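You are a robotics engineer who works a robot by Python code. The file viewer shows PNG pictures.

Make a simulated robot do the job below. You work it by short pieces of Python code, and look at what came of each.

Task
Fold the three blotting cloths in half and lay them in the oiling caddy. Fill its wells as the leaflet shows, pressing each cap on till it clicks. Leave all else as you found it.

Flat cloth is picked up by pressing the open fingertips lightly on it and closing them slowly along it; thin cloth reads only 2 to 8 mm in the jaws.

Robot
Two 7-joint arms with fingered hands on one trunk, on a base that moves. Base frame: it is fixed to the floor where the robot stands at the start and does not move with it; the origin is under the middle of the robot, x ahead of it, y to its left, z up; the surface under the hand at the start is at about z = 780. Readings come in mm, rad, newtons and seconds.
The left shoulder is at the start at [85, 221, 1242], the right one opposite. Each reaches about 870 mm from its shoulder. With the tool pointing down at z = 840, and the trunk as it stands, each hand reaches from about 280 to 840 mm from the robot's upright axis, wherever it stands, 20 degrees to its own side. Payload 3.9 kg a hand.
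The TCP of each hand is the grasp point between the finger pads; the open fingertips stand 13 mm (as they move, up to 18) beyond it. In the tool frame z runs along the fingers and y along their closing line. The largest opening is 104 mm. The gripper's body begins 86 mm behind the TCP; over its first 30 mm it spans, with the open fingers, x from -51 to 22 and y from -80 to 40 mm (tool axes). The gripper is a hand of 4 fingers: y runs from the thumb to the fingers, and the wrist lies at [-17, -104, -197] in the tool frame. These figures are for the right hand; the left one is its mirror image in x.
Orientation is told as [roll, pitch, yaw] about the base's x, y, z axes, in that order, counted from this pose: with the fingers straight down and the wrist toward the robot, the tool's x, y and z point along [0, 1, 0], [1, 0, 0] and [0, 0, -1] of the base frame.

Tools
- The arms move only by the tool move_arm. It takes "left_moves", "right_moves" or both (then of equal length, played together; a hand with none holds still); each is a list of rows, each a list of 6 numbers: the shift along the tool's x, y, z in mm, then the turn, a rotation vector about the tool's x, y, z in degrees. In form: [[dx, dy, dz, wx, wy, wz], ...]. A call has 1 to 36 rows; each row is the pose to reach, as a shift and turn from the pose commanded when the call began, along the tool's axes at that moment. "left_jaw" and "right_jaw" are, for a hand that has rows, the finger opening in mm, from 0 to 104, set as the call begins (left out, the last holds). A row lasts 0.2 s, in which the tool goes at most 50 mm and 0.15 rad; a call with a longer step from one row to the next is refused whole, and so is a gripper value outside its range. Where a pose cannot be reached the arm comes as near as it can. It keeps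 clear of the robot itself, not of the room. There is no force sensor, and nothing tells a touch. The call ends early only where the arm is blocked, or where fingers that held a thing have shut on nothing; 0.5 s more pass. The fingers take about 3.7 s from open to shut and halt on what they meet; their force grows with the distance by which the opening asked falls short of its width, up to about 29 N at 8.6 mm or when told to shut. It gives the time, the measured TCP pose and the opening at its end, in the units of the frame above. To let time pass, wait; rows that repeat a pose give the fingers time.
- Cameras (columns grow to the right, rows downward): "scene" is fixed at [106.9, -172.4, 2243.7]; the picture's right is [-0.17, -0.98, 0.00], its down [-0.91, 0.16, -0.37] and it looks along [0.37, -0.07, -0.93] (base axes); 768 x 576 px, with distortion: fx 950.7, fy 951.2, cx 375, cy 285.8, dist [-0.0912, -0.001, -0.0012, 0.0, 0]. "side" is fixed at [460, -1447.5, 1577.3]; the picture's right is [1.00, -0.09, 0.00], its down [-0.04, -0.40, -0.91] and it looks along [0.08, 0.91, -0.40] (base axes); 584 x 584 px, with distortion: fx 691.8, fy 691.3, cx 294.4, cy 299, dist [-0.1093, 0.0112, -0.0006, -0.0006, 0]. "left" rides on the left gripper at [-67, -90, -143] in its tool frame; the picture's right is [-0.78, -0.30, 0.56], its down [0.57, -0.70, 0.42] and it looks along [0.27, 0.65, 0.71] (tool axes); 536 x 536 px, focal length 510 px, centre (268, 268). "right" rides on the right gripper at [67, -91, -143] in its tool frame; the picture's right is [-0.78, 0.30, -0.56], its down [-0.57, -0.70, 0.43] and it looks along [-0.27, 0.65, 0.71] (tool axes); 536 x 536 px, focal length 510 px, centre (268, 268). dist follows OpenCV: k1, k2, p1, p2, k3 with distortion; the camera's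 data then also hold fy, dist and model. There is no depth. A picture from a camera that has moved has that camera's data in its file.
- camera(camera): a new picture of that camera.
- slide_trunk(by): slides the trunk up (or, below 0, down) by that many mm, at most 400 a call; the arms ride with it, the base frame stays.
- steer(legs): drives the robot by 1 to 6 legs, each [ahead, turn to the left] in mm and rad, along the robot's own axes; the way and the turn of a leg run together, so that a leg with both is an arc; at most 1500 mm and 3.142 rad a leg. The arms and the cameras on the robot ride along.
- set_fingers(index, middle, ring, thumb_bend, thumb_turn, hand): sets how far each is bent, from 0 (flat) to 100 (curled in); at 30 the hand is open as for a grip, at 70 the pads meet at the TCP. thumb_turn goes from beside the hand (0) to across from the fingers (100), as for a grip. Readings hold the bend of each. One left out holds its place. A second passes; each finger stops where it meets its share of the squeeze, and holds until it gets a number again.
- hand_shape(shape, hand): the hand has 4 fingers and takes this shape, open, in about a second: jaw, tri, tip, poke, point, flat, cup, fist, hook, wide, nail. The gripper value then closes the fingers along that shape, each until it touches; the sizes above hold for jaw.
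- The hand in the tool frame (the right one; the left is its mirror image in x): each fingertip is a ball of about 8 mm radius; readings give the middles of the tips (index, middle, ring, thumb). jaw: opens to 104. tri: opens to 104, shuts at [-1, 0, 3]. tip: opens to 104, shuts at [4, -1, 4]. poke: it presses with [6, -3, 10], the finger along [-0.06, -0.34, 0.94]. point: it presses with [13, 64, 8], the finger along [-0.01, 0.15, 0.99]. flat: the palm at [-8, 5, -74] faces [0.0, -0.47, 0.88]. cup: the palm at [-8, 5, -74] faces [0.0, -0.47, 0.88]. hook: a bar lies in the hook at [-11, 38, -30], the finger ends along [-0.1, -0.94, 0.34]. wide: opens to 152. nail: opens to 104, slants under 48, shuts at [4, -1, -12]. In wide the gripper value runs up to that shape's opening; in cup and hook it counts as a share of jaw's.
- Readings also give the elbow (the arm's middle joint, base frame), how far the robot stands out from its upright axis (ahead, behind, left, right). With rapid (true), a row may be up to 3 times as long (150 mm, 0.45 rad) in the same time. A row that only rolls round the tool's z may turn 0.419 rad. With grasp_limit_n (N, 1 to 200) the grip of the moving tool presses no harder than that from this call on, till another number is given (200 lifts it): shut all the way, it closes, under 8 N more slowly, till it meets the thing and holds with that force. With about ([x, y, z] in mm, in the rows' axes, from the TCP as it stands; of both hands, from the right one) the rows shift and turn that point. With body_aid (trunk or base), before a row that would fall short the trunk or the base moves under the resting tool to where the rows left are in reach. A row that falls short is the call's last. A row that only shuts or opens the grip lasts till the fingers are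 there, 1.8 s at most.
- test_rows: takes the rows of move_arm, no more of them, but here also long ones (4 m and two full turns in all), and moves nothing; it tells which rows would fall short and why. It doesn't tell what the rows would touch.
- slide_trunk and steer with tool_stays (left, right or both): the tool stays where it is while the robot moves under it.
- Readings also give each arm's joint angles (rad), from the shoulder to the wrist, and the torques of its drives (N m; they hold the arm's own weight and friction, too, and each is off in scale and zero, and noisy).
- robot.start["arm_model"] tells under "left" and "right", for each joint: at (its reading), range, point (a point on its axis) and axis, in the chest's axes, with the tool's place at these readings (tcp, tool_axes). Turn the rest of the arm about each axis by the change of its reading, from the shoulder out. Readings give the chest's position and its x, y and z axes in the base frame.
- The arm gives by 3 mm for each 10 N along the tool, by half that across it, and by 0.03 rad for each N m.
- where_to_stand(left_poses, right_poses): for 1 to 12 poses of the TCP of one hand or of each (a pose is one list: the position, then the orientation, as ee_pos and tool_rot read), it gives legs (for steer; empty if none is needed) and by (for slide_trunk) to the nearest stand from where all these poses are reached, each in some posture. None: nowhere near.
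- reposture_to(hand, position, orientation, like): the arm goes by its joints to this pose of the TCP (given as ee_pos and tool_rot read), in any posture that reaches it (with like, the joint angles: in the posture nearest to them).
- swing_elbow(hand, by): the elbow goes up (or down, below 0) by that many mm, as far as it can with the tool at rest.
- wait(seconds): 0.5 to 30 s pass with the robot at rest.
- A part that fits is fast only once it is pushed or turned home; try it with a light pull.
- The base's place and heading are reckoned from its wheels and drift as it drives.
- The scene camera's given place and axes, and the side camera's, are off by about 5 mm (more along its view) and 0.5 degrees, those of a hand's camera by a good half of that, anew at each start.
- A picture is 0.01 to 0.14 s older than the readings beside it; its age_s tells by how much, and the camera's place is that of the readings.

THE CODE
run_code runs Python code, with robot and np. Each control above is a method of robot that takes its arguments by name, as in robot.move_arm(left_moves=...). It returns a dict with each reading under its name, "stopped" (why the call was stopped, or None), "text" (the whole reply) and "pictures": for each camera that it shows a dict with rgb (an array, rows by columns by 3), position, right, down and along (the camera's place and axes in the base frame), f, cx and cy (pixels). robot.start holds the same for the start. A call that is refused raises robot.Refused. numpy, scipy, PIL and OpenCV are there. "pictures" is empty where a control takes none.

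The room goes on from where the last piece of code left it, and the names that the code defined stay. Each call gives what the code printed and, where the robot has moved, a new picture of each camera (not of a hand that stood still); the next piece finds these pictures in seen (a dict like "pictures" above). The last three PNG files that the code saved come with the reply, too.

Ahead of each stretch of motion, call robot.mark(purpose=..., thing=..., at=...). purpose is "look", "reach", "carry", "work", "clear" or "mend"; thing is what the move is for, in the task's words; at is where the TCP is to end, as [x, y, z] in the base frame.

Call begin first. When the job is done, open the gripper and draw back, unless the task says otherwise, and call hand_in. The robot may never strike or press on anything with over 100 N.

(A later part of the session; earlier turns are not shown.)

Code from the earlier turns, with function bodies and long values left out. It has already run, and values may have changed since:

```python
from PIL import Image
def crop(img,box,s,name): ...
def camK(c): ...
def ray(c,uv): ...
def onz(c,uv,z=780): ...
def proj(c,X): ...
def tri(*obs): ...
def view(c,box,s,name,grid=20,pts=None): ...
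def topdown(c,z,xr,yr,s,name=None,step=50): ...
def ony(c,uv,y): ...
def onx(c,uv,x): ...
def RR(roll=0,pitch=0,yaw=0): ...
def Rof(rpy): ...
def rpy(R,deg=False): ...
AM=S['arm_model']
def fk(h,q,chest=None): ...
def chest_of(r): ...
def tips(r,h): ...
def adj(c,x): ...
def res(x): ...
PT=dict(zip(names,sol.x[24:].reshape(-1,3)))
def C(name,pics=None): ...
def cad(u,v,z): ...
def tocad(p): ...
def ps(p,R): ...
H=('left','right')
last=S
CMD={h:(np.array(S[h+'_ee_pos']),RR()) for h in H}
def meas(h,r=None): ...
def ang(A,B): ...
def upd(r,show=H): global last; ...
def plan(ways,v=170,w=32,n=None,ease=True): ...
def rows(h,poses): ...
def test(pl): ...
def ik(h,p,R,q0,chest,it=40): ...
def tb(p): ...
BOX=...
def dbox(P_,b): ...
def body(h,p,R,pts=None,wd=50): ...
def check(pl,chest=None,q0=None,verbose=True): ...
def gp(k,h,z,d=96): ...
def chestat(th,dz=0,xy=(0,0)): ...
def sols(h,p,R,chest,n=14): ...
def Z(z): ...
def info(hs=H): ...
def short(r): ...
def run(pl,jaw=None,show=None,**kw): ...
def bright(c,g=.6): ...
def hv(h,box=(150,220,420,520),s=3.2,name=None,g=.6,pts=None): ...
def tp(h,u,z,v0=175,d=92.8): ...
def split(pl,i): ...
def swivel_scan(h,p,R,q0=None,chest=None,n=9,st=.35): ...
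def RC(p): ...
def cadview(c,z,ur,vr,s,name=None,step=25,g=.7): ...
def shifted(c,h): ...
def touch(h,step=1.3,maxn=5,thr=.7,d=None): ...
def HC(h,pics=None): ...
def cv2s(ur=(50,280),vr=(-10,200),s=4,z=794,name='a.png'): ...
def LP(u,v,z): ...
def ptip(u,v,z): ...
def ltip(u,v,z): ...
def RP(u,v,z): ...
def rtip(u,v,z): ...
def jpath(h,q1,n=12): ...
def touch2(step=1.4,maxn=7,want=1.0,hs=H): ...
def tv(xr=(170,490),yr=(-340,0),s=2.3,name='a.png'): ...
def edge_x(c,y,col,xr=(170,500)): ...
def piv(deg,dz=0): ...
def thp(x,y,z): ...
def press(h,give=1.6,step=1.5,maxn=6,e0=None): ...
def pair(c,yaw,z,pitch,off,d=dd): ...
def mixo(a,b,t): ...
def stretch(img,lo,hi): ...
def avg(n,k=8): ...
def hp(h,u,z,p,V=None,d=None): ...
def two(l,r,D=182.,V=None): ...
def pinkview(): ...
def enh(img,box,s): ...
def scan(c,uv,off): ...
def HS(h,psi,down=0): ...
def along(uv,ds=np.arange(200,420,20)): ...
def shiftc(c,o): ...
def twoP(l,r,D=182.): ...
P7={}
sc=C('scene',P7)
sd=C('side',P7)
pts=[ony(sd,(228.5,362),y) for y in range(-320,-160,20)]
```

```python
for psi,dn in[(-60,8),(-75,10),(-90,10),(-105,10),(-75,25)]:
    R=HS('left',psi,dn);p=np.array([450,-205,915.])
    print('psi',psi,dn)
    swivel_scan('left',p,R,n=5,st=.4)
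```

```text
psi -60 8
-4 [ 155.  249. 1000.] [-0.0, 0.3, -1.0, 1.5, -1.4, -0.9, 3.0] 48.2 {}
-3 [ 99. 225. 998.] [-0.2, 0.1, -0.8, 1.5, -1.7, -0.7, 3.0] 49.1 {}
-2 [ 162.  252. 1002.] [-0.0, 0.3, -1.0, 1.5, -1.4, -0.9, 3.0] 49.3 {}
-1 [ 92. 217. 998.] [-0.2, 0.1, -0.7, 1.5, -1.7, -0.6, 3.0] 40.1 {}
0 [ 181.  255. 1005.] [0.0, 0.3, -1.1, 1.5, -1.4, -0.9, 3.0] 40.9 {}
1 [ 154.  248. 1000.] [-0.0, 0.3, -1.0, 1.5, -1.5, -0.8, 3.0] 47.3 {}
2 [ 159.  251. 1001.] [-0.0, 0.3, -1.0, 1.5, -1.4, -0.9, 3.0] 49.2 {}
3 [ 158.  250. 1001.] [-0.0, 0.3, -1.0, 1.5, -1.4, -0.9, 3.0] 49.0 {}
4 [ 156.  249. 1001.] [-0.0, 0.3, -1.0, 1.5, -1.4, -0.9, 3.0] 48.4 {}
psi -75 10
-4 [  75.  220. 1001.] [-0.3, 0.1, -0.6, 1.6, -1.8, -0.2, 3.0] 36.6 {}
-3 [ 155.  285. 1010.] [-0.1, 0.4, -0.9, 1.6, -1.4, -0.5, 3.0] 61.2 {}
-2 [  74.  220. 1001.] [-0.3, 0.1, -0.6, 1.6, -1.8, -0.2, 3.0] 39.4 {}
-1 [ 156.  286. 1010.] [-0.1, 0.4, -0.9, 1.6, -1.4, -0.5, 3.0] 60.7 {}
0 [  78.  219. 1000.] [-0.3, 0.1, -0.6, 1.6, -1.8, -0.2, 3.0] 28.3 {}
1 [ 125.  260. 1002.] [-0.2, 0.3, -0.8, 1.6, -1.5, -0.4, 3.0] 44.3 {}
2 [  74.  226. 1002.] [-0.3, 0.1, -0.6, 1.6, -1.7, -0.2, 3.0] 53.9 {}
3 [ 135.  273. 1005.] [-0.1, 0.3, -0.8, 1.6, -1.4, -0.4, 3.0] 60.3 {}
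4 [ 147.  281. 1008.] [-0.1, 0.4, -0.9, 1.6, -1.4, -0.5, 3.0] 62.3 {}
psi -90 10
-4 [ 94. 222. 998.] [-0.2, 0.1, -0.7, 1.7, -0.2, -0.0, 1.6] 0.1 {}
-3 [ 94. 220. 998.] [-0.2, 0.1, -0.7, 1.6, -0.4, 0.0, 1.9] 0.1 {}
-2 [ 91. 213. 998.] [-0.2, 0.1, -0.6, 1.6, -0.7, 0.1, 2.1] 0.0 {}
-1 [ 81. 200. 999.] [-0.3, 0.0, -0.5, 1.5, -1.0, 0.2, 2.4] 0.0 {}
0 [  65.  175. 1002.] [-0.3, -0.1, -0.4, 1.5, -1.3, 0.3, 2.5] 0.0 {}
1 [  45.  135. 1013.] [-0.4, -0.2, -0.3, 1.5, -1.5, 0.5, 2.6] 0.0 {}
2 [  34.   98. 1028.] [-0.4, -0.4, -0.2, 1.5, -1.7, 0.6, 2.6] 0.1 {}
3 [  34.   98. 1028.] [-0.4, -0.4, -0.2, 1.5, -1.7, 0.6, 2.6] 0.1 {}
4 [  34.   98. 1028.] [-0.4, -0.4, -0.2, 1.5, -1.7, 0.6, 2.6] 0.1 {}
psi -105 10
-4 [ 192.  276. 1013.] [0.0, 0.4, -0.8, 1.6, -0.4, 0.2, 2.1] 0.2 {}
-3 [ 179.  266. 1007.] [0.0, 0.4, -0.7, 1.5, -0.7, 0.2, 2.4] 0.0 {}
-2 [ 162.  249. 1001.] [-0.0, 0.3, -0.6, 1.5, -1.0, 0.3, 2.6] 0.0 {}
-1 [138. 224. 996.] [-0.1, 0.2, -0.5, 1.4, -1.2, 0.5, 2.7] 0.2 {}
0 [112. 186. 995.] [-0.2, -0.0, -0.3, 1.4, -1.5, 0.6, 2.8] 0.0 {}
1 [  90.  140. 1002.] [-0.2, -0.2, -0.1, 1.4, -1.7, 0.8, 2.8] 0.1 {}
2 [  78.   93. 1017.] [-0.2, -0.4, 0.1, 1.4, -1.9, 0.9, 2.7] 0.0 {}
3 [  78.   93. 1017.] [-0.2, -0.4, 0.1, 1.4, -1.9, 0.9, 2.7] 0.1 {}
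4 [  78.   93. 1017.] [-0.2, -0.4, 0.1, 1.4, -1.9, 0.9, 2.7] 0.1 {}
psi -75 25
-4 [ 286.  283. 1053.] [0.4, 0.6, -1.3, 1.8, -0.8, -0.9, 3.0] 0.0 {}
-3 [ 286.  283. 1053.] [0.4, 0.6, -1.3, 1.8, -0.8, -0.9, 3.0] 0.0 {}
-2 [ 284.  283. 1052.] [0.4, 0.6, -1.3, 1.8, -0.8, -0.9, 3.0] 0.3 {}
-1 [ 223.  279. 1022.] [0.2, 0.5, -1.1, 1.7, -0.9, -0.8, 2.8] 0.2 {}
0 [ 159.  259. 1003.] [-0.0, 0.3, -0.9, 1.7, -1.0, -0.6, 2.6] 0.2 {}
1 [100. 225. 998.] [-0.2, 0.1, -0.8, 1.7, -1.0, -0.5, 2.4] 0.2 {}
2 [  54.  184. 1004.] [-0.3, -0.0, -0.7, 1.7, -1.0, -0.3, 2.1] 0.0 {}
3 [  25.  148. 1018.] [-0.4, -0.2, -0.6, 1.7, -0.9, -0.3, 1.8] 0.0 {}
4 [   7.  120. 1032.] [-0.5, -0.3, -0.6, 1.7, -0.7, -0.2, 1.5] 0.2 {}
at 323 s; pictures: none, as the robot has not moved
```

```python
ch=chest_of(last)
qn=np.array(last['left_joint angles']);qn[4]+=np.pi;qn[5]*=-1;qn[6]-=np.pi
for psi,dn,p in[(-75,3,(415,-115,910)),(-75,3,(445,-205,910)),(-60,0,(445,-205,910)),(-90,0,(445,-205,910))]:
    R=HS('left',psi,dn);p=np.array(p,float)
    print('psi',psi,dn,p)
    swivel_scan('left',p,R,q0=qn,n=3,st=.4)
R=HS('left',-75,3);p=np.array([415,-115,915.])
q1=ik('left',p,R,qn,ch,80)[0];print(q1.round(2));jpath('left',q1)
```

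```text
psi -75 3 [ 415. -115.  910.]
-2 [ 226.  360. 1066.] [0.1, 0.8, -1.2, 2.1, 1.8, 0.9, 0.2] 0.0 {}
-1 [ 165.  356. 1046.] [-0.1, 0.7, -1.0, 2.1, 1.7, 0.7, 0.2] 0.0 {}
0 [ 103.  336. 1032.] [-0.3, 0.5, -0.8, 2.0, 1.6, 0.4, 0.1] 0.0 {}
1 [  51.  303. 1026.] [-0.4, 0.4, -0.7, 2.0, 1.4, 0.3, 0.2] 0.0 {}
2 [  24.  277. 1026.] [-0.5, 0.3, -0.6, 2.0, 1.1, 0.2, 0.3] 0.0 {}
psi -75 3 [ 445. -205.  910.]
-2 [ 248.  284. 1033.] [0.2, 0.5, -1.1, 1.8, 1.9, 0.8, 0.1] 0.3 {}
-1 [ 186.  277. 1012.] [0.0, 0.4, -0.9, 1.8, 1.8, 0.6, -0.0] 0.2 {}
0 [ 125.  253. 1000.] [-0.1, 0.3, -0.8, 1.8, 1.7, 0.4, -0.1] 0.1 {}
1 [  69.  214. 1001.] [-0.3, 0.1, -0.6, 1.8, 1.6, 0.2, -0.2] 0.2 {}
2 [  31.  168. 1013.] [-0.4, -0.1, -0.5, 1.8, 1.6, -0.1, -0.3] 0.1 {}
psi -60 0 [ 445. -205.  910.]
-2 [ 229.  243. 1015.] [0.2, 0.4, -1.2, 1.7, 1.9, 1.1, 0.1] 0.2 {}
-1 [ 167.  238. 1000.] [0.0, 0.3, -1.0, 1.7, 1.7, 0.9, 0.1] 0.2 {}
0 [107. 216. 996.] [-0.2, 0.1, -0.9, 1.7, 1.5, 0.7, 0.1] 0.1 {}
1 [  59.  184. 1003.] [-0.3, -0.0, -0.8, 1.7, 1.3, 0.5, 0.1] 0.0 {}
2 [  27.  151. 1016.] [-0.4, -0.2, -0.7, 1.7, 1.0, 0.4, 0.3] 0.0 {}
psi -90 0 [ 445. -205.  910.]
-2 [ 263.  300. 1047.] [0.3, 0.6, -1.1, 1.8, 1.7, 0.6, 0.4] 0.0 {'caddy': 49}
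-1 [ 208.  292. 1022.] [0.1, 0.5, -0.9, 1.8, 1.6, 0.4, 0.4] 0.0 {'caddy': 49}
0 [ 166.  276. 1008.] [-0.0, 0.4, -0.8, 1.8, 1.4, 0.2, 0.4] 0.0 {'caddy': 49}
1 [ 140.  260. 1002.] [-0.1, 0.3, -0.8, 1.8, 1.1, 0.1, 0.6] 0.0 {'caddy': 49}
2 [125. 248. 999.] [-0.1, 0.2, -0.7, 1.7, 0.8, 0.1, 0.9] 0.1 {'caddy': 49}
[-0.3  0.5 -0.8  2.1  1.6  0.4  0.1]
[396. -56. 916.] [-66.  -6.  24.] [  54.  356. 1055.] {}
[395. -62. 892.] [-60.  -1.  19.] [  59.  355. 1052.] {}
[388. -72. 876.] [-59.   5.  13.] [  63.  353. 1050.] {}
[378. -85. 871.] [-60.   8.   6.] [  67.  351. 1048.] {}
[369. -98. 874.] [-65.   9.  -1.] [  71.  350. 1046.] {}
[ 364. -109.  884.] [-70.   8.  -6.] [  76.  348. 1044.] {}
[ 364. -117.  898.] [-76.   5.  -8.] [  80.  346. 1042.] {}
[ 370. -122.  912.] [-82.   2.  -8.] [  84.  344. 1040.] {}
[ 380. -123.  923.] [-86.  -1.  -4.] [  89.  342. 1038.] {}
[ 393. -122.  928.] [-89.  -2.   2.] [  93.  341. 1036.] {}
[ 405. -118.  926.] [-90.  -2.   9.] [  97.  339. 1035.] {}
[ 415. -115.  915.] [-87.   0.  15.] [ 102.  337. 1033.] {}
at 323 s; pictures: none, as the robot has not moved
```

```python
R=HS('left',-75,3);p=np.array([418,-110,915.])
q1=ik('left',p,R,qn,ch,80)[0]
robot.mark(purpose='reach',thing='pink blotting cloth corner',at=[float(x) for x in p])
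print(rpy(R),rpy(R,True))
r=robot.reposture_to(hand='left',position=[float(x) for x in p],orientation=[float(x) for x in rpy(R)],like=[float(x) for x in q1])
CMD['left']=(p,R);upd(r);print(r['left_joint angles'])
P8={c:robot.camera(camera=c)['pictures'][c] for c in ['left','right']}
P8['scene']=avg('scene',4);P8['side']=avg('side',4)
Image.fromarray(bright(P8['left'],.8)).resize((1072,1072)).save('a.png')
```

```text
[-1.5  0.   0.3] [-87.   0.  15.]
t=326.9 left [ 417.9 -109.9  914.4] [-87.    0.1  14.7] w 58.9 err [-0.1  0.1 -0.6] 0.3 elb [97.9, 337.0, 1034.0]
t=326.9 right [ 476.8 -270.3 1121.7] [  0.1 -17.9  15.1] w 0.0 err [-1.2 -0.3 -0.3] 0.21 elb [38.9, -503.0, 1177.0]
[-0.314, 0.539, -0.757, 2.065, 1.595, 0.41, 0.138]
at 327 s; pictures: scene, left, side, a.png
```

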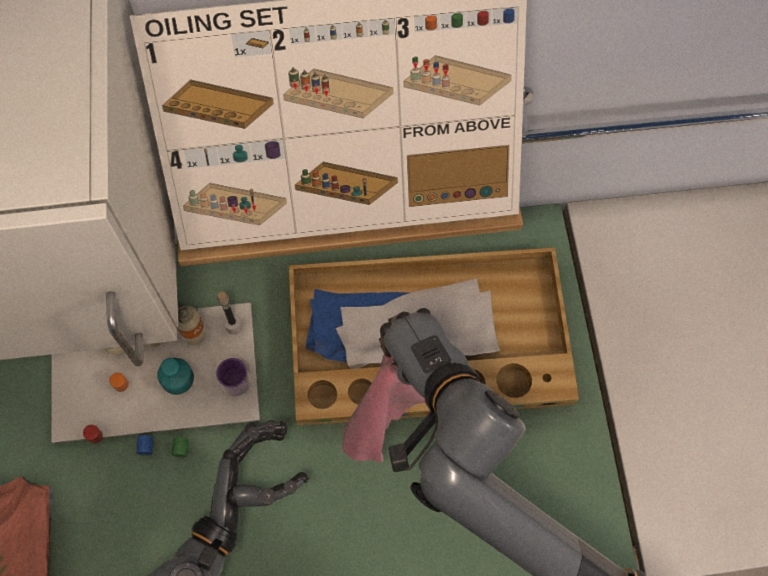

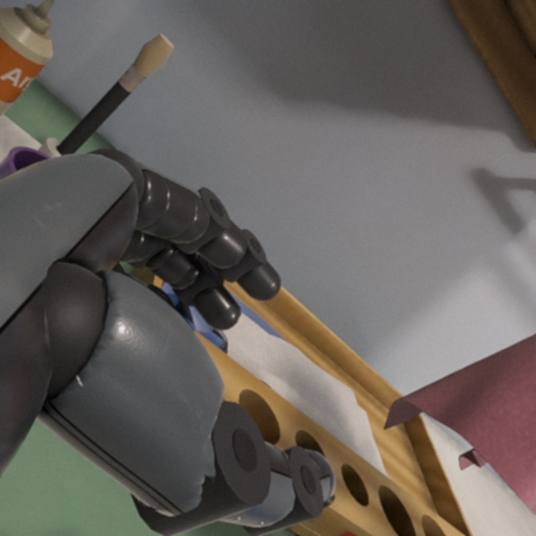

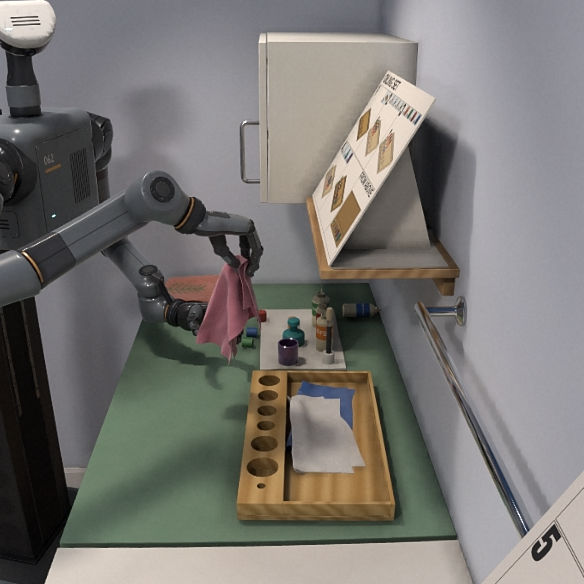

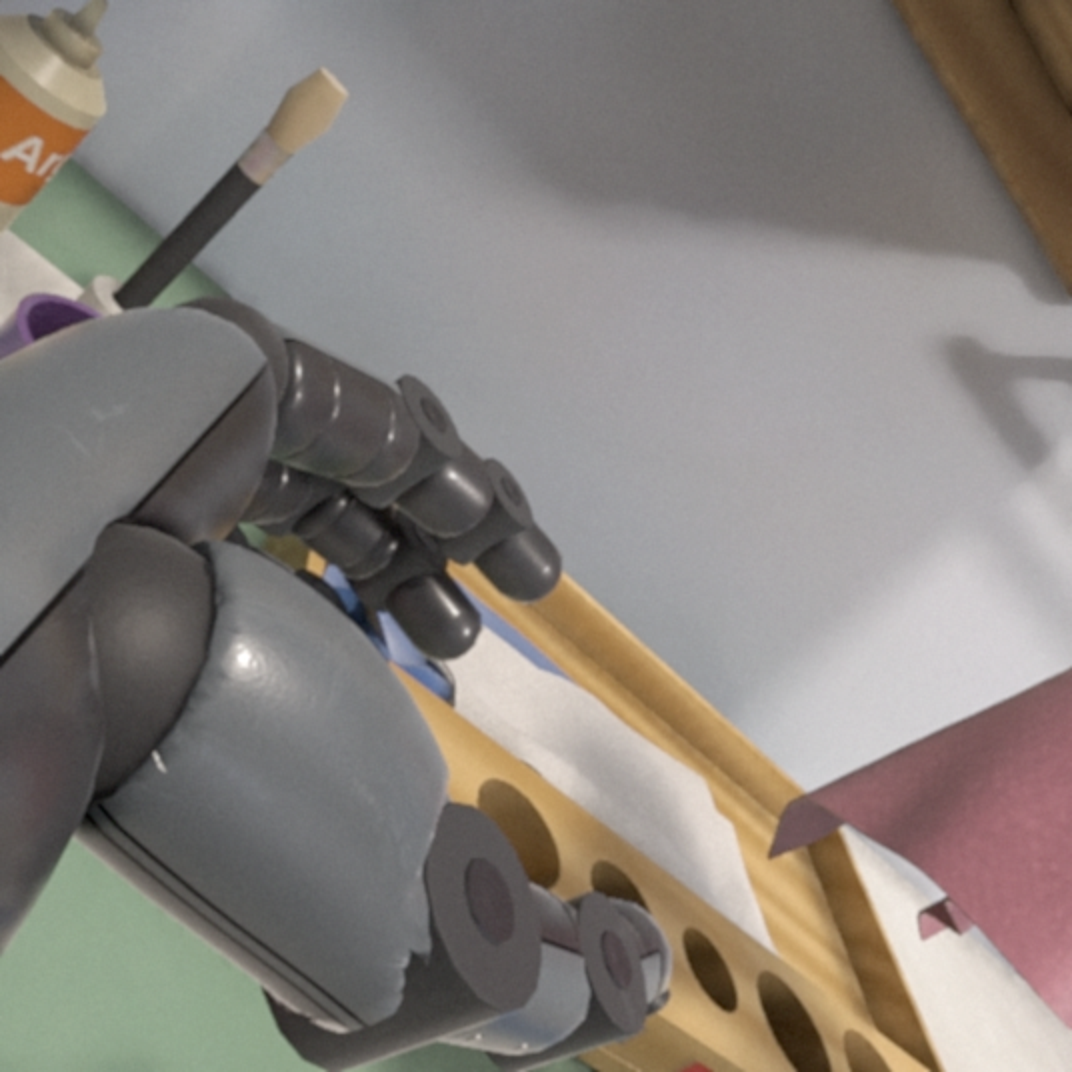

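```python
sc=C('scene',P8);sd=C('side',P8)
offL=np.array([-3,-9,0.])
lc=shiftc(HC('left',P8),offL)
print(tri((lc,(384.5,428.5)),(sd,(233.5,357))))
print(tri((lc,(460.5,469)),(sd,(228.5,362))))
print(tri((lc,(460.5,469)),(sd,(228.5,362)),(sc,(397,420))))
view(bright(lc,.7),(360,320,536,536),5,'a.png',10)
view(bright(sd,.6),(185,290,275,390),9,'b.png',10,proj(sd,tips(last,'left')-offL))
view(bright(sc,.7),(220,380,440,520),5,'c.png',10,proj(sc,tips(last,'left')-offL))
for uv in[(384.5,428.5),(402,397),(423,411),(392,403),(450,375),(500,352),(536,334),(470,444),(536,512)]:
    print(uv,[ony(lc,uv,y).round().tolist() for y in(-180,-200,-220)])
```

```text
(array([ 453.3, -213.4,  905.2]), [1.8, 1.8])
(array([ 442.8, -262. ,  920.1]), [0.7, 0.7])
(array([ 441.4, -261.5,  919.8]), [1.8, 0.9, 2.5])
(384.5, 428.5) [[432.0, -180.0, 918.0], [446.0, -200.0, 911.0], [460.0, -220.0, 904.0]]
(402, 397) [[441.0, -180.0, 931.0], [456.0, -200.0, 926.0], [471.0, -220.0, 920.0]]
(423, 411) [[430.0, -180.0, 937.0], [443.0, -200.0, 932.0], [457.0, -220.0, 927.0]]
(392, 403) [[441.0, -180.0, 926.0], [456.0, -200.0, 920.0], [471.0, -220.0, 913.0]]
(450, 375) [[438.0, -180.0, 955.0], [452.0, -200.0, 951.0], [467.0, -220.0, 948.0]]
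(500, 352) [[435.0, -180.0, 977.0], [449.0, -200.0, 976.0], [463.0, -220.0, 975.0]]
(536, 334) [[433.0, -180.0, 992.0], [447.0, -200.0, 993.0], [461.0, -220.0, 994.0]]
(470, 444) [[407.0, -180.0, 948.0], [418.0, -200.0, 944.0], [429.0, -220.0, 940.0]]
(536, 512) [[376.0, -180.0, 957.0], [384.0, -200.0, 953.0], [392.0, -220.0, 950.0]]
at 327 s; pictures: a.png, b.png, c.png
```

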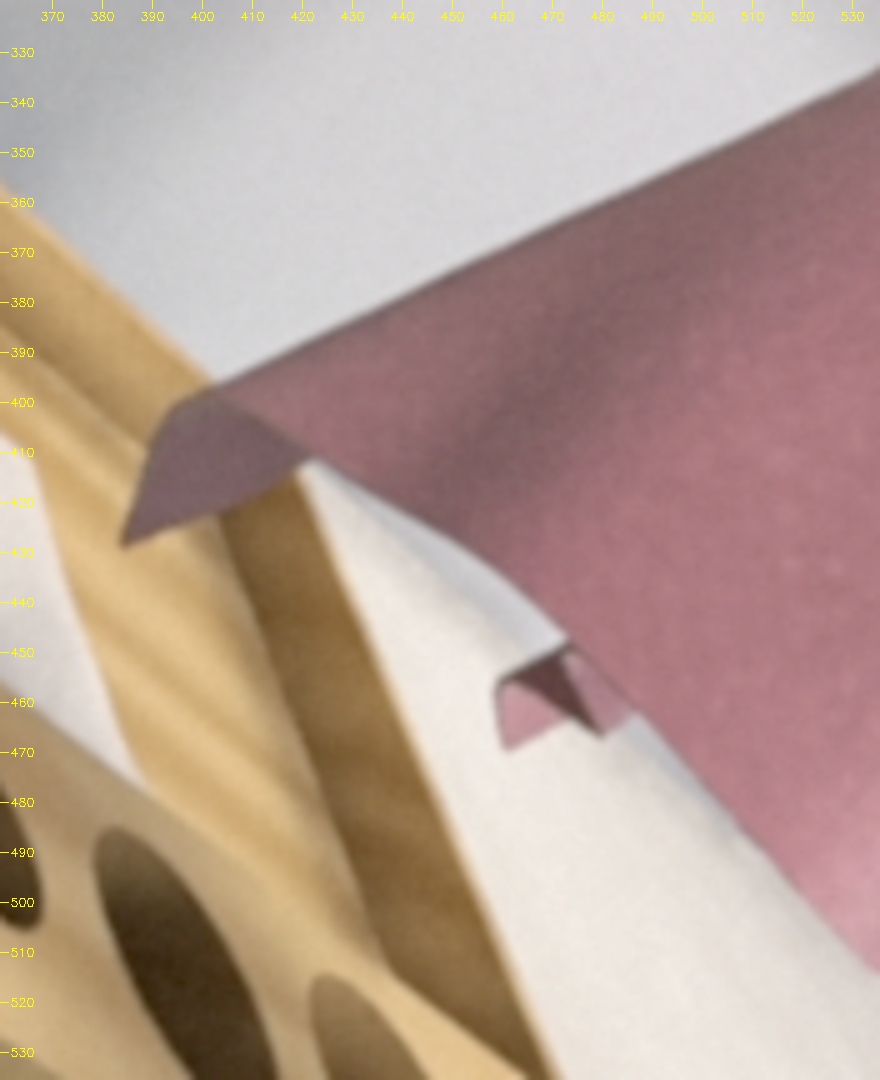

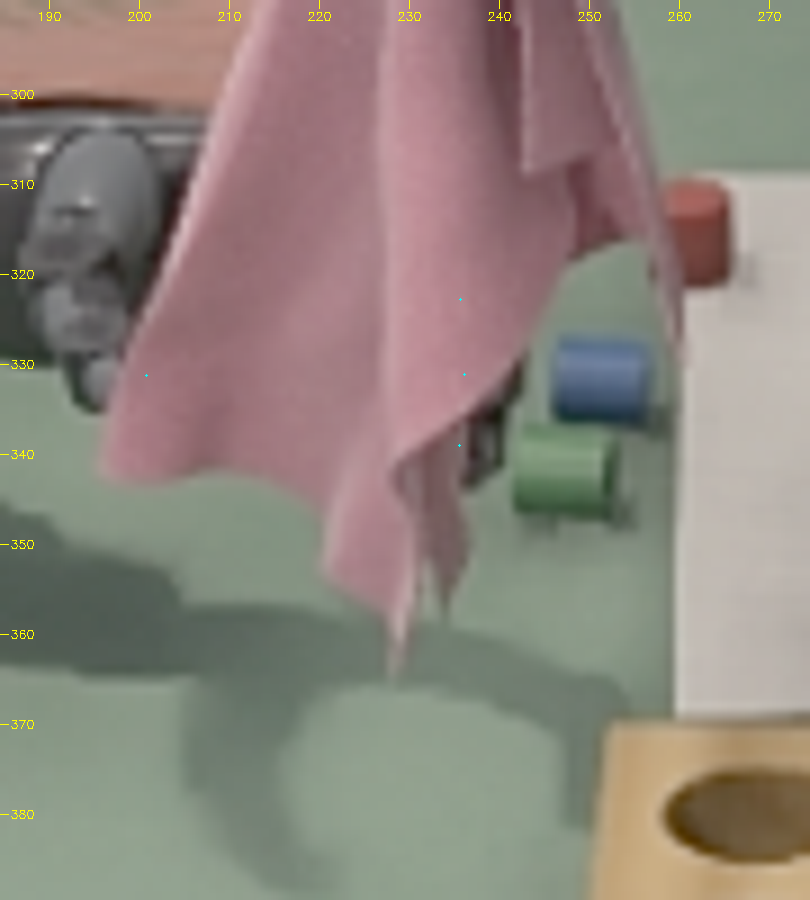

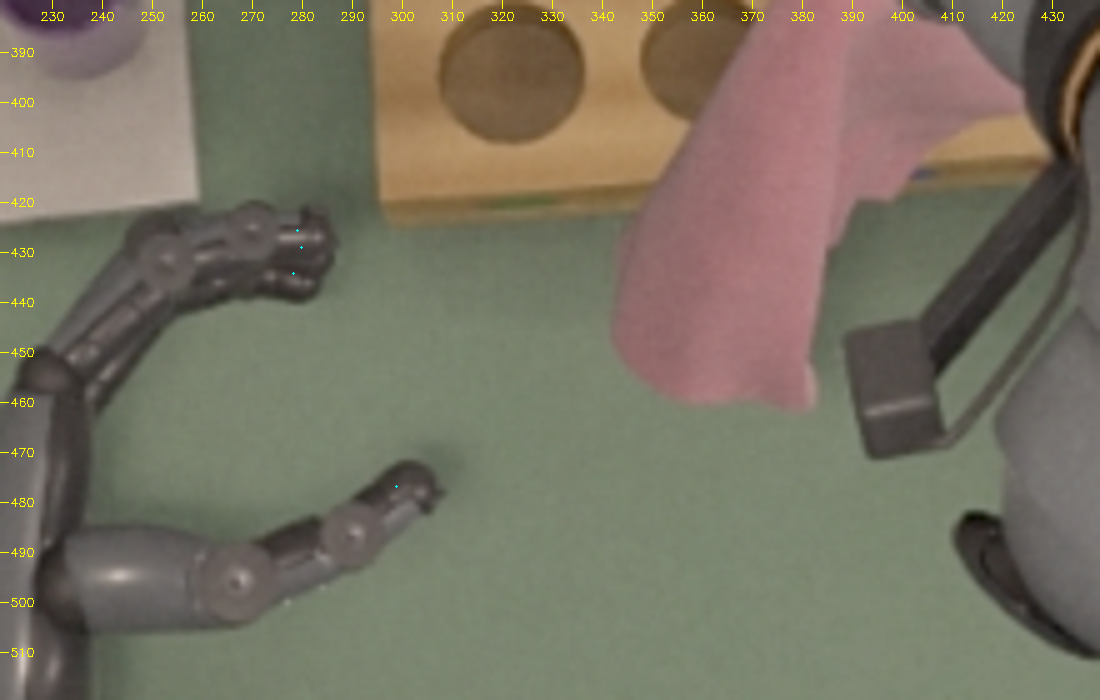

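```python
R=HS('left',-82,0)
g=np.array([451,-215,924.])
pl=plan({'left':[((440,-165,908),R),((450,-208,914),R),(g,R)]},v=110)
check(pl)
robot.mark(purpose='reach',thing='pink blotting cloth corner',at=[float(x) for x in g])
run(pl,jaw=46)
P9={'left':robot.camera(camera='left')['pictures']['left'],'side':robot.camera(camera='side')['pictures']['side']}
print(last['left_joint angles'])
view(bright(P9['left'],.7),(150,200,536,536),2.5,'a.png',20,proj(HC('left',P9),[CMD['left'][0]+R@[0,0,3.5]]))
view(bright(P9['side'],.6),(185,290,275,390),9,'b.png',10)
```

```text
left N 8 ikerr 0.1 q [-0.06, 0.32, -0.78, 1.83, 1.7, 0.3, 0.05] elb [ 153.8  261.2 1003.3] {'table': (59, 3), 'caddy': (54, 5)}
arm-arm (239, 7)
t=328.9 left [ 450.9 -215.5  924.3] [-90.1   0.    8.1] w 45.6 err [-0.1 -0.5  0.3] 0.1 elb [156.0, 262.0, 1004.0]
[-0.056, 0.326, -0.785, 1.826, 1.696, 0.311, 0.066]
at 329 s; pictures: scene, left, side, a.png, b.png
```

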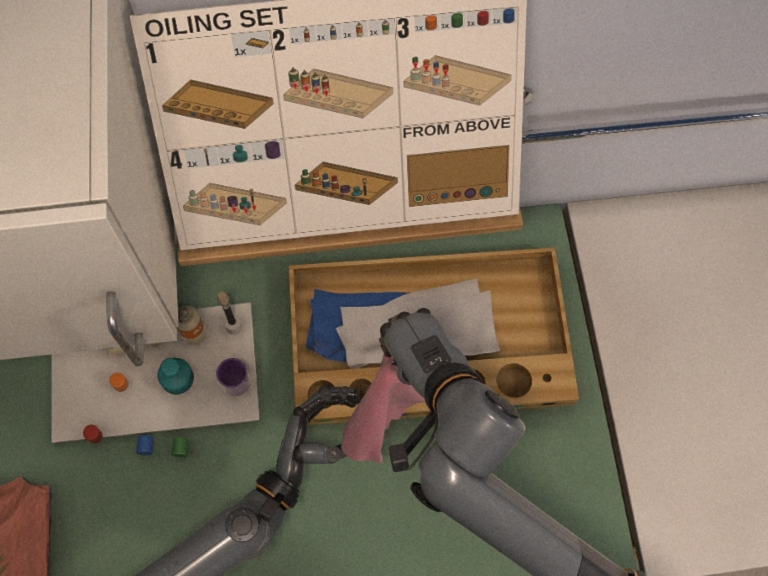

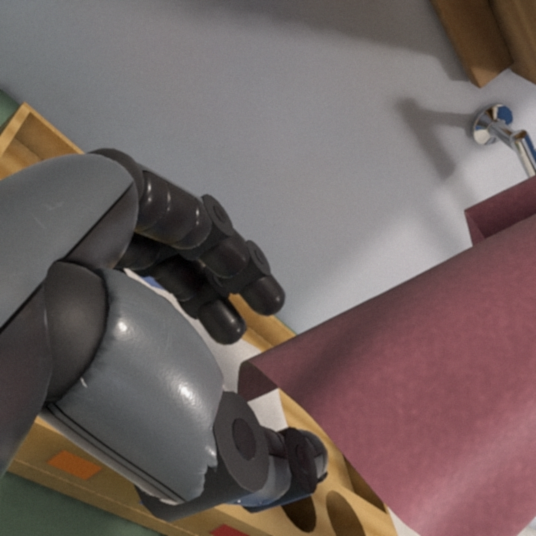

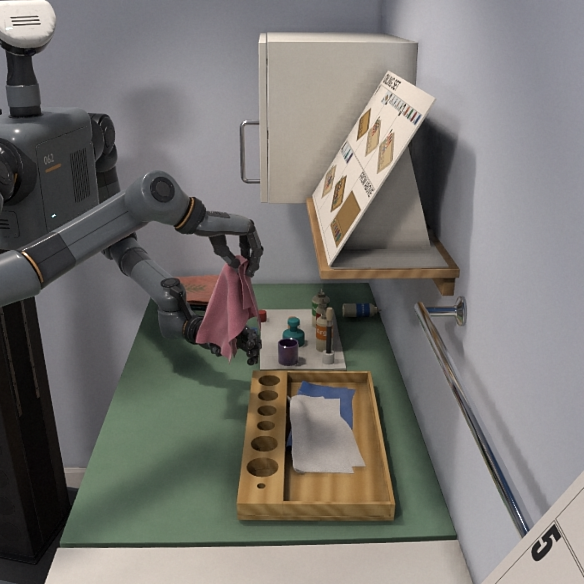

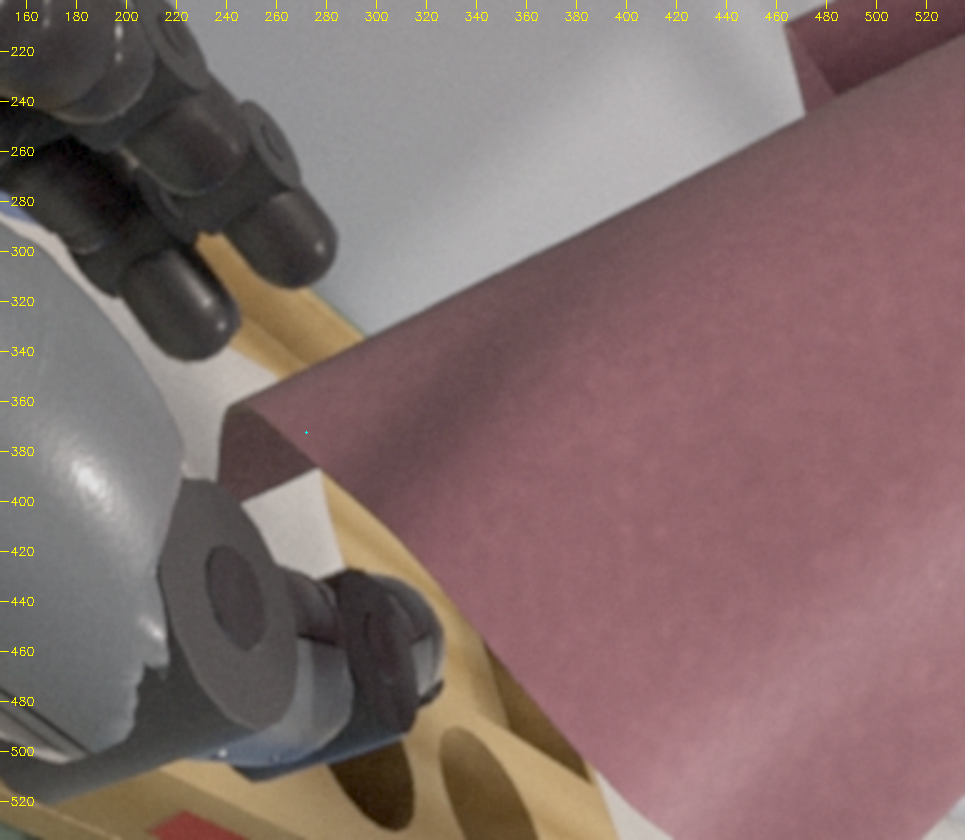

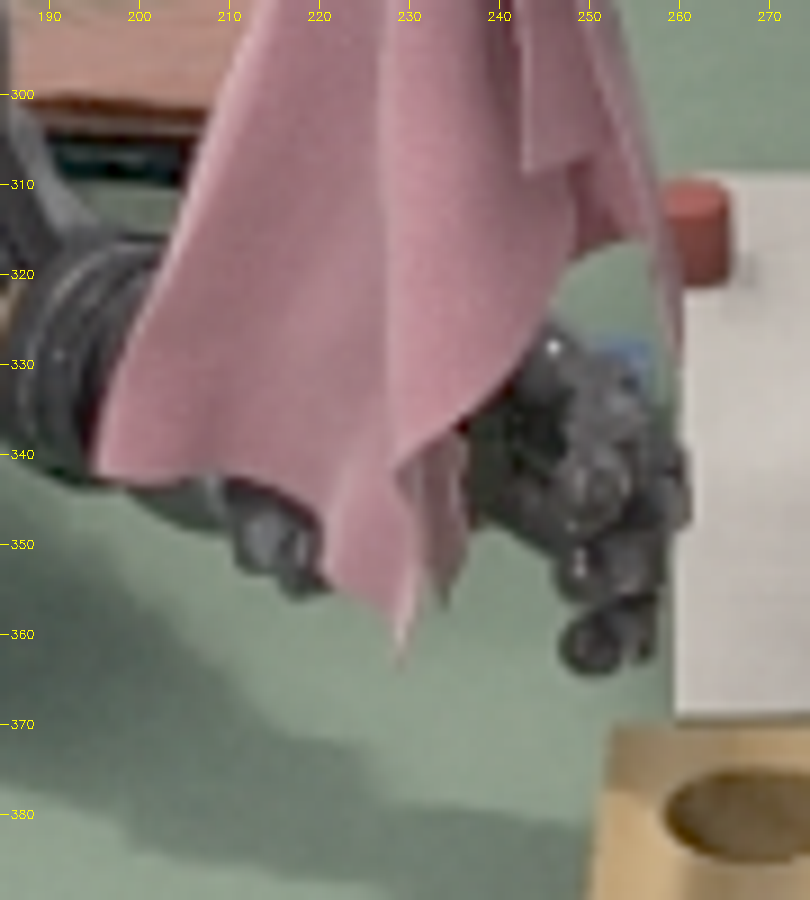

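```python
p0=CMD['left'][0]
pl={'left':[(p0+np.array([0,0,4.])*min(1,(i+1)/3),R) for i in range(9)]}
run(pl,jaw=0)
P9={'left':robot.camera(camera='left')['pictures']['left'],'side':robot.camera(camera='side')['pictures']['side']}
info(['left'])
view(bright(P9['left'],.7),(150,200,536,536),2.5,'a.png',20,proj(HC('left',P9),[CMD['left'][0]+R@[0,0,3.5]]))
view(bright(P9['side'],.6),(185,290,275,390),9,'b.png',10)
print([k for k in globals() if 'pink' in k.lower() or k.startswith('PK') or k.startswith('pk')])
print({k:np.round(v) for k,v in PT.items()})
```

```text
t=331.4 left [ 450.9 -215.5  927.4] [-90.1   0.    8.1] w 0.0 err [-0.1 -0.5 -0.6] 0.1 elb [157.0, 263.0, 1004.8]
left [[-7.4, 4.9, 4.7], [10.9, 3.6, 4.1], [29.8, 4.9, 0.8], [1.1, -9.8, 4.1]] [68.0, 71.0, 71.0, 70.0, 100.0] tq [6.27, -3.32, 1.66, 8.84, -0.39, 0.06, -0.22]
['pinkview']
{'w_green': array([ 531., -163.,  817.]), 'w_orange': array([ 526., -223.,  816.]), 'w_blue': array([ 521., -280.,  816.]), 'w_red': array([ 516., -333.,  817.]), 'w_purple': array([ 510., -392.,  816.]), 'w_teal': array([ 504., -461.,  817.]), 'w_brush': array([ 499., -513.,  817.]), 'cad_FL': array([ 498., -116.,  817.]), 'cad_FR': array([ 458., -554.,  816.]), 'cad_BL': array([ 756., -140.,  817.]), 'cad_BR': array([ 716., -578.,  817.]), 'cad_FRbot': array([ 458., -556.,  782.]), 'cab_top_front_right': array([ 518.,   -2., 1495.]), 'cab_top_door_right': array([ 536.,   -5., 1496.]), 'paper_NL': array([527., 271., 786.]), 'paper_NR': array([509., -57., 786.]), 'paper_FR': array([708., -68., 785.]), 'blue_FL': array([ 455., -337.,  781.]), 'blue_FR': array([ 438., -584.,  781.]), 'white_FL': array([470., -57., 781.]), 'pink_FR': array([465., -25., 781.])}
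at 332 s; pictures: scene, left, side, a.png, b.png
```

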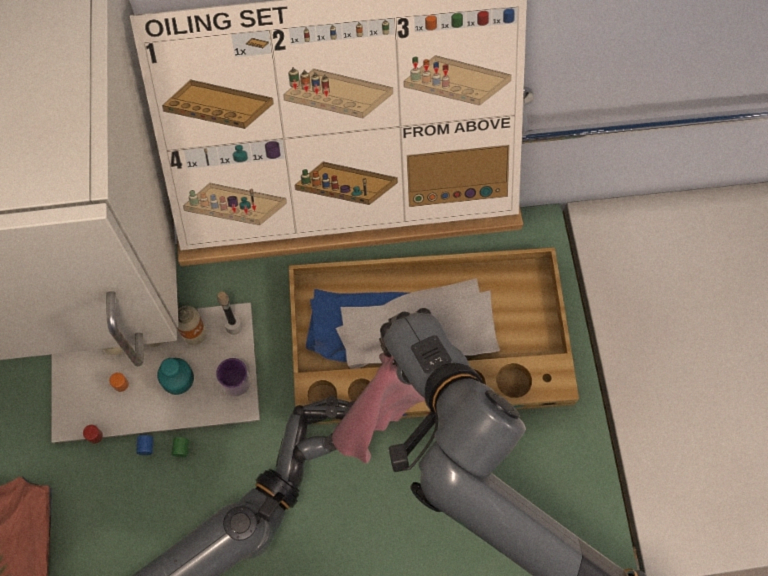

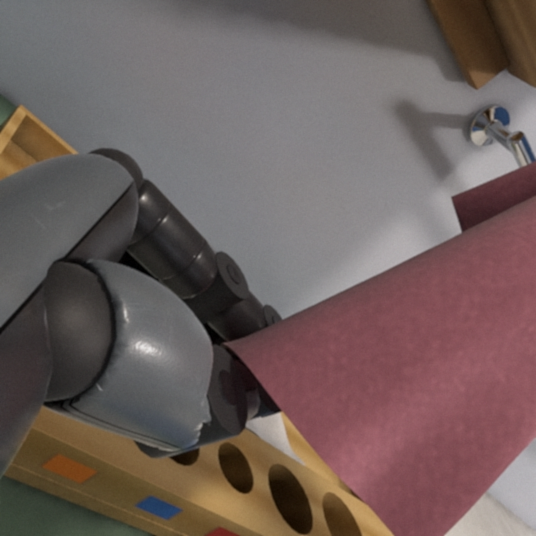

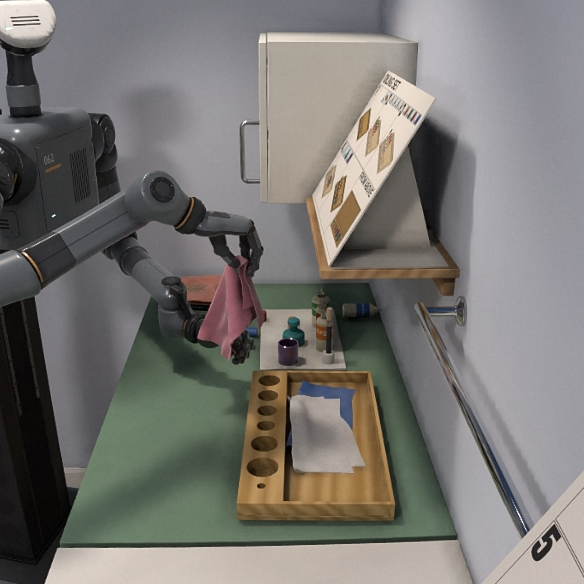

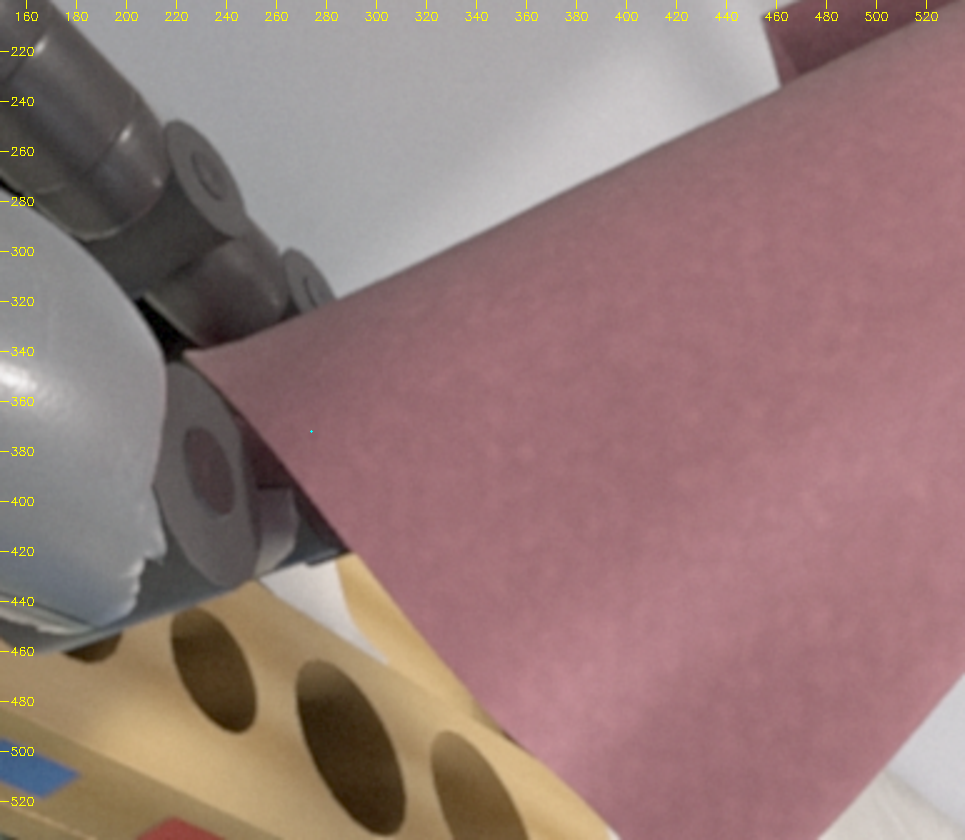

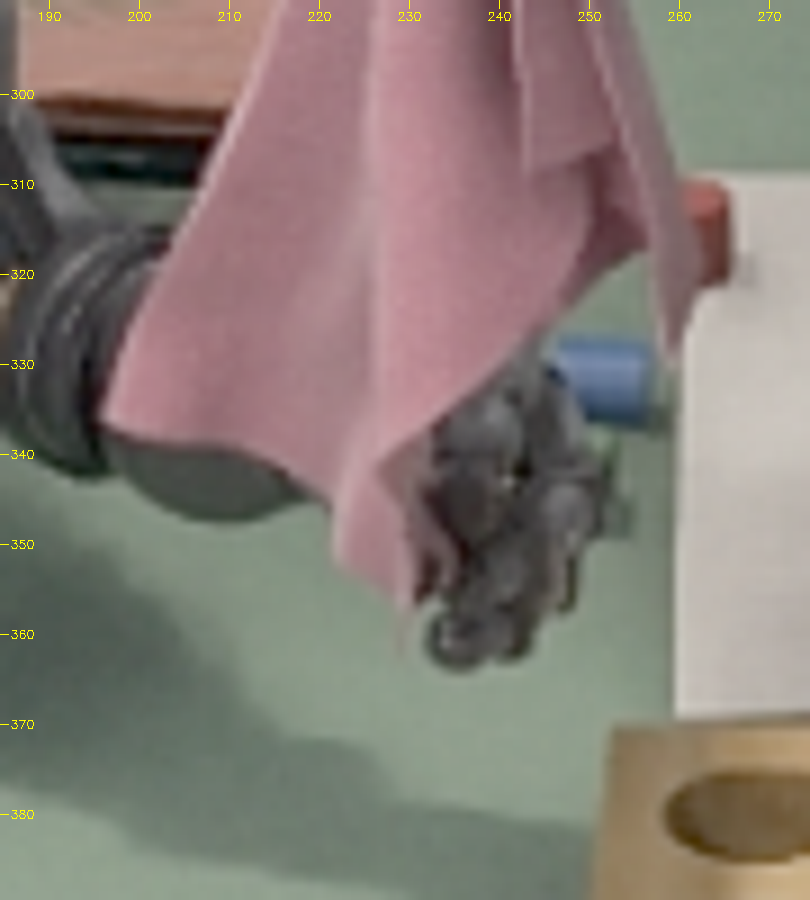

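```python
ch=chest_of(last);q0=np.array(last['left_joint angles'])
for RT in[RR(0,-30,-10),RR(-25,-30,-15)]:
    pT=np.array([410,-150,1100.])
    swivel_scan('left',pT,RT,q0=[0.6,0.5,-0.8,2.0,0.8,-1.0,0.6],n=3)
```

```text
-2 [ 356.  194. 1092.] [0.7, 0.4, -1.3, 2.3, -0.4, -2.0, 1.5] 0.1 {}
-1 [ 352.  194. 1087.] [0.7, 0.4, -1.3, 2.3, -0.4, -2.0, 1.4] 0.0 {}
0 [ 299.  188. 1044.] [0.5, 0.3, -1.2, 2.2, -0.6, -1.9, 1.2] 0.0 {}
1 [ 244.  177. 1016.] [0.3, 0.2, -1.1, 2.2, -0.8, -1.8, 1.1] 0.1 {}
2 [ 182.  162. 1001.] [0.2, 0.0, -1.1, 2.2, -0.9, -1.6, 0.9] 0.1 {}
-2 [ 307.  315. 1084.] [0.4, 0.7, -1.2, 2.5, -0.5, -1.3, 1.6] 0.1 {}
-1 [ 254.  300. 1043.] [0.2, 0.6, -1.1, 2.4, -0.5, -1.3, 1.4] 0.1 {}
0 [ 194.  274. 1013.] [0.1, 0.4, -1.0, 2.4, -0.6, -1.2, 1.2] 0.0 {}
1 [131. 239. 999.] [-0.1, 0.2, -0.9, 2.4, -0.6, -1.1, 1.0] 0.1 {}
2 [  71.  198. 1001.] [-0.3, 0.0, -0.9, 2.4, -0.6, -1.0, 0.8] 0.1 {}
at 332 s; pictures: none, as the robot has not moved
```

```python
ch=chest_of(last);q0=np.array(last['left_joint angles'])
pT=np.array([410,-160,1095.]);RT=RR(-35,-30,-20)
qT,e,pts=ik('left',pT,RT,[0.2,0.6,-1.0,2.3,0,-1.0,0.9],ch,80);print(qT.round(2),e,pts[3])
jpath('left',qT)
print()
# cartesian path through straight wrist
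W=[((445,-205,965),HS('left',-105,-8)),((425,-180,1040),RR(-65,-15,-25)),(pT,RT)]
WR=[((470,-290,1115),RR(0,-20,15)),((450,-320,1085),RR(5,-25,15)),((440,-325,1050),RR(10,-30,15))]
pl=plan({'left':W,'right':WR},v=120)
check(pl)
q=q0.copy()
for (p,R),(pr,_) in zip(pl['left'],pl['right']):
    q,e,pts=ik('left',p,R,q,ch);print(p.round(),rpy(R,True).round(),q.round(2).tolist(),round(np.linalg.norm(p-pr)))
```

```text
[-0.   0.5 -0.9  2.4 -0.3 -0.9  1.2] 0.018025390483193862 [ 175.5  300.  1018.9]
[ 451. -215.  927.] [-90.  -0.   8.] [ 157.  263. 1005.] {}
[ 433. -228.  958.] [-91.  -7.   1.] [ 158.  267. 1006.] {}
[ 413. -237.  983.] [-89. -12.  -6.] [ 160.  270. 1007.] {}
[ 393. -242. 1000.] [-85. -17. -13.] [ 162.  273. 1008.] {}
[ 377. -244. 1011.] [-79. -20. -20.] [ 164.  277. 1009.] {}
[ 366. -243. 1019.] [-72. -23. -26.] [ 165.  280. 1010.] {}
[ 361. -238. 1024.] [-65. -24. -30.] [ 167.  283. 1012.] {}
[ 362. -230. 1030.] [-57. -24. -32.] [ 169.  287. 1013.] {}
[ 369. -218. 1039.] [-50. -24. -32.] [ 170.  290. 1014.] {}
[ 380. -203. 1052.] [-43. -25. -30.] [ 172.  293. 1016.] {}
[ 395. -183. 1070.] [-38. -27. -26.] [ 174.  297. 1017.] {}
[ 410. -160. 1095.] [-35. -30. -20.] [ 176.  300. 1019.] {}

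left N 18 ikerr 0.2 q [-0.22, 0.19, -0.8, 2.44, -0.26, -0.87, 0.75] elb [  95.6  237.6 1000.5] {'caddy': (68, 0)}
right N 18 ikerr 0.2 q [-0.11, 1.25, -0.28, 2.32, 0.93, -0.34, 0.33] elb [ -69.3 -497.  1186. ] {}
arm-arm (176, 12)
[ 451. -214.  931.] [-91.   0.   6.] [-0.05, 0.35, -0.78, 1.84, 1.72, 0.28, 0.07] 201
[ 450. -213.  936.] [-92.   0.   2.] [-0.03, 0.37, -0.78, 1.85, 1.63, 0.22, 0.2] 197
[ 449. -211.  945.] [-94.   0.  -3.] [0.04, 0.46, -0.85, 1.84, 1.41, 0.23, 0.53] 190
[ 447. -208.  954.] [-96.   0.  -9.] [0.18, 0.58, -0.99, 1.83, 1.29, 0.33, 0.82] 182
[ 445. -205.  964.] [-98.   0. -15.] [0.32, 0.67, -1.14, 1.81, 1.18, 0.43, 1.06] 175
[ 443. -202.  976.] [-93.  -3. -16.] [0.29, 0.71, -1.06, 1.89, 1.22, 0.31, 0.94] 167
[ 440. -198.  988.] [-88.  -5. -17.] [0.19, 0.69, -0.92, 1.97, 1.27, 0.12, 0.76] 160
[ 436. -193. 1001.] [-82.  -8. -19.] [0.02, 0.55, -0.7, 2.05, 1.19, -0.17, 0.62] 154
[ 432. -189. 1015.] [-77. -10. -21.] [-0.04, 0.49, -0.63, 2.11, 1.01, -0.32, 0.66] 151
[ 429. -184. 1027.] [-71. -13. -23.] [-0.06, 0.47, -0.61, 2.18, 0.87, -0.43, 0.7] 149
[ 425. -180. 1039.] [-66. -15. -25.] [-0.06, 0.47, -0.6, 2.23, 0.77, -0.52, 0.72] 149
[ 422. -177. 1049.] [-60. -17. -24.] [-0.1, 0.41, -0.6, 2.29, 0.58, -0.6, 0.75] 150
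[ 420. -173. 1060.] [-55. -20. -23.] [-0.14, 0.36, -0.62, 2.34, 0.4, -0.67, 0.77] 152
[ 417. -170. 1069.] [-50. -22. -22.] [-0.17, 0.31, -0.65, 2.38, 0.23, -0.73, 0.77] 156
[ 415. -166. 1078.] [-45. -25. -21.] [-0.19, 0.26, -0.7, 2.41, 0.06, -0.79, 0.77] 161
[ 412. -163. 1087.] [-40. -27. -20.] [-0.21, 0.22, -0.75, 2.43, -0.1, -0.83, 0.76] 167
[ 411. -161. 1092.] [-37. -29. -20.] [-0.22, 0.2, -0.78, 2.43, -0.21, -0.85, 0.75] 171
[ 410. -160. 1095.] [-35. -30. -20.] [-0.22, 0.19, -0.8, 2.44, -0.26, -0.87, 0.75] 174
at 332 s; pictures: none, as the robot has not moved
```

```python
pT=np.array([425,-205,1100.]);RT=RR(-35,-30,-20)
qT,e,pts=ik('left',pT,RT,[0.15,0.55,-0.95,2.3,0,-0.95,0.9],ch,80);print(qT.round(2),e,pts[3])
N=18;k=np.arange(1,N+1);vel=np.minimum(1,np.minimum(k,N+1-k)/3.);s=np.cumsum(vel)/vel.sum()
p00,R00,_,_=fk('left',q0,ch);dp=CMD['left'][0]-p00;dR=CMD['left'][1]@R00.T
L=[]
for x in s:
    p,T,_,_=fk('left',q0+(qT-q0)*x,ch);L.append((p+dp,dR@T))
pr=plan({'right':[((462,-315,1108),RR(0,-20,15)),((448,-355,1085),RR(5,-25,15)),((450,-368,1055),RR(10,-30,15))]},n=N)
pl={'left':L,'right':pr['right']}
check(pl)
q=q0.copy()
for (p,R),(p2,_) in zip(pl['left'],pl['right']):
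    q,e,pts=ik('left',p,R,q,ch);print(p.round(),rpy(R,True).round(),q.round(2).tolist(),round(np.linalg.norm(p-p2)))
test(pl)
```

```text
[ 0.1  0.3 -0.9  2.3 -0.3 -0.9  1.1] 0.004735456203312246 [ 193.2  245.9 1006.3]
left N 18 ikerr 58.3 q [1.21, 1.0, -1.32, 2.42, 2.86, 1.11, -1.06] elb [ 418.5  289.7 1270.8] {'cabinet': (42, 12), 'handle': (28, 13)}
right N 18 ikerr 0.2 q [-0.06, 1.38, -0.24, 2.24, 1.31, -0.27, 0.08] elb [ -61.9 -509.9 1222.3] {}
arm-arm (127, 10)
[ 447. -220.  936.] [-90.  -2.   6.] [-0.05, 0.34, -0.79, 1.85, 1.7, 0.29, 0.05] 195
[ 439. -228.  951.] [-91.  -5.   3.] [-0.02, 0.36, -0.81, 1.87, 1.64, 0.26, 0.1] 180
[ 426. -240.  971.] [-91.  -9.  -2.] [0.02, 0.39, -0.84, 1.9, 1.57, 0.22, 0.13] 161
[ 412. -249.  988.] [-89. -13.  -7.] [0.05, 0.41, -0.85, 1.93, 1.56, 0.16, 0.11] 147
[ 399. -257. 1001.] [-87. -16. -12.] [0.1, 0.45, -0.85, 1.97, 1.73, 0.1, -0.06] 139
[ 387. -262. 1011.] [-83. -19. -17.] [0.25, 0.56, -0.94, 2.0, 1.94, 0.15, -0.2] 135
[ 377. -266. 1018.] [-79. -21. -22.] [0.4, 0.66, -1.04, 2.04, 2.1, 0.22, -0.28] 133
[ 370. -268. 1023.] [-74. -23. -26.] [0.56, 0.73, -1.14, 2.07, 2.25, 0.28, -0.37] 133
[ 365. -269. 1028.] [-69. -24. -29.] [0.71, 0.79, -1.23, 2.1, 2.4, 0.35, -0.45] 132
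[ 364. -267. 1032.] [-63. -24. -32.] [0.85, 0.83, -1.31, 2.13, 2.54, 0.41, -0.54] 131
[ 367. -264. 1036.] [-58. -25. -33.] [0.98, 0.86, -1.38, 2.16, 2.68, 0.48, -0.62] 130
[ 372. -259. 1041.] [-53. -25. -34.] [1.11, 0.88, -1.45, 2.19, 2.8, 0.56, -0.68] 129
[ 380. -252. 1048.] [-48. -25. -33.] [1.31, 0.89, -1.58, 2.24, 2.86, 0.69, -0.63] 129
[ 389. -244. 1057.] [-44. -26. -31.] [1.92, 0.65, -2.07, 2.27, 2.86, 1.0, -0.11] 132
[ 401. -233. 1069.] [-40. -27. -29.] [1.93, 0.71, -2.03, 2.31, 2.86, 1.03, -0.23] 139
[ 413. -220. 1084.] [-37. -28. -25.] [1.77, 0.86, -1.85, 2.36, 2.86, 1.05, -0.51] 152
[ 421. -210. 1095.] [-36. -29. -22.] [1.46, 0.98, -1.55, 2.41, 2.86, 1.06, -0.83] 164
[ 425. -205. 1101.] [-35. -30. -20.] [1.21, 1.0, -1.32, 2.42, 2.86, 1.11, -1.06] 171
test 18 every row is in reach
left fingertips at the last pose, as now bent (base frame): [[423.0, -213.0, 1103.0], [435.0, -202.0, 1094.0], [442.0, -186.0, 1087.0], [424.0, -203.0, 1096.0]]
right fingertips at the last pose, as now bent (base frame): [[451.0, -360.0, 1054.0], [457.0, -377.0, 1052.0], [460.0, -395.0, 1050.0], [444.0, -371.0, 1048.0]]
at 335 s; pictures: scene, side
```

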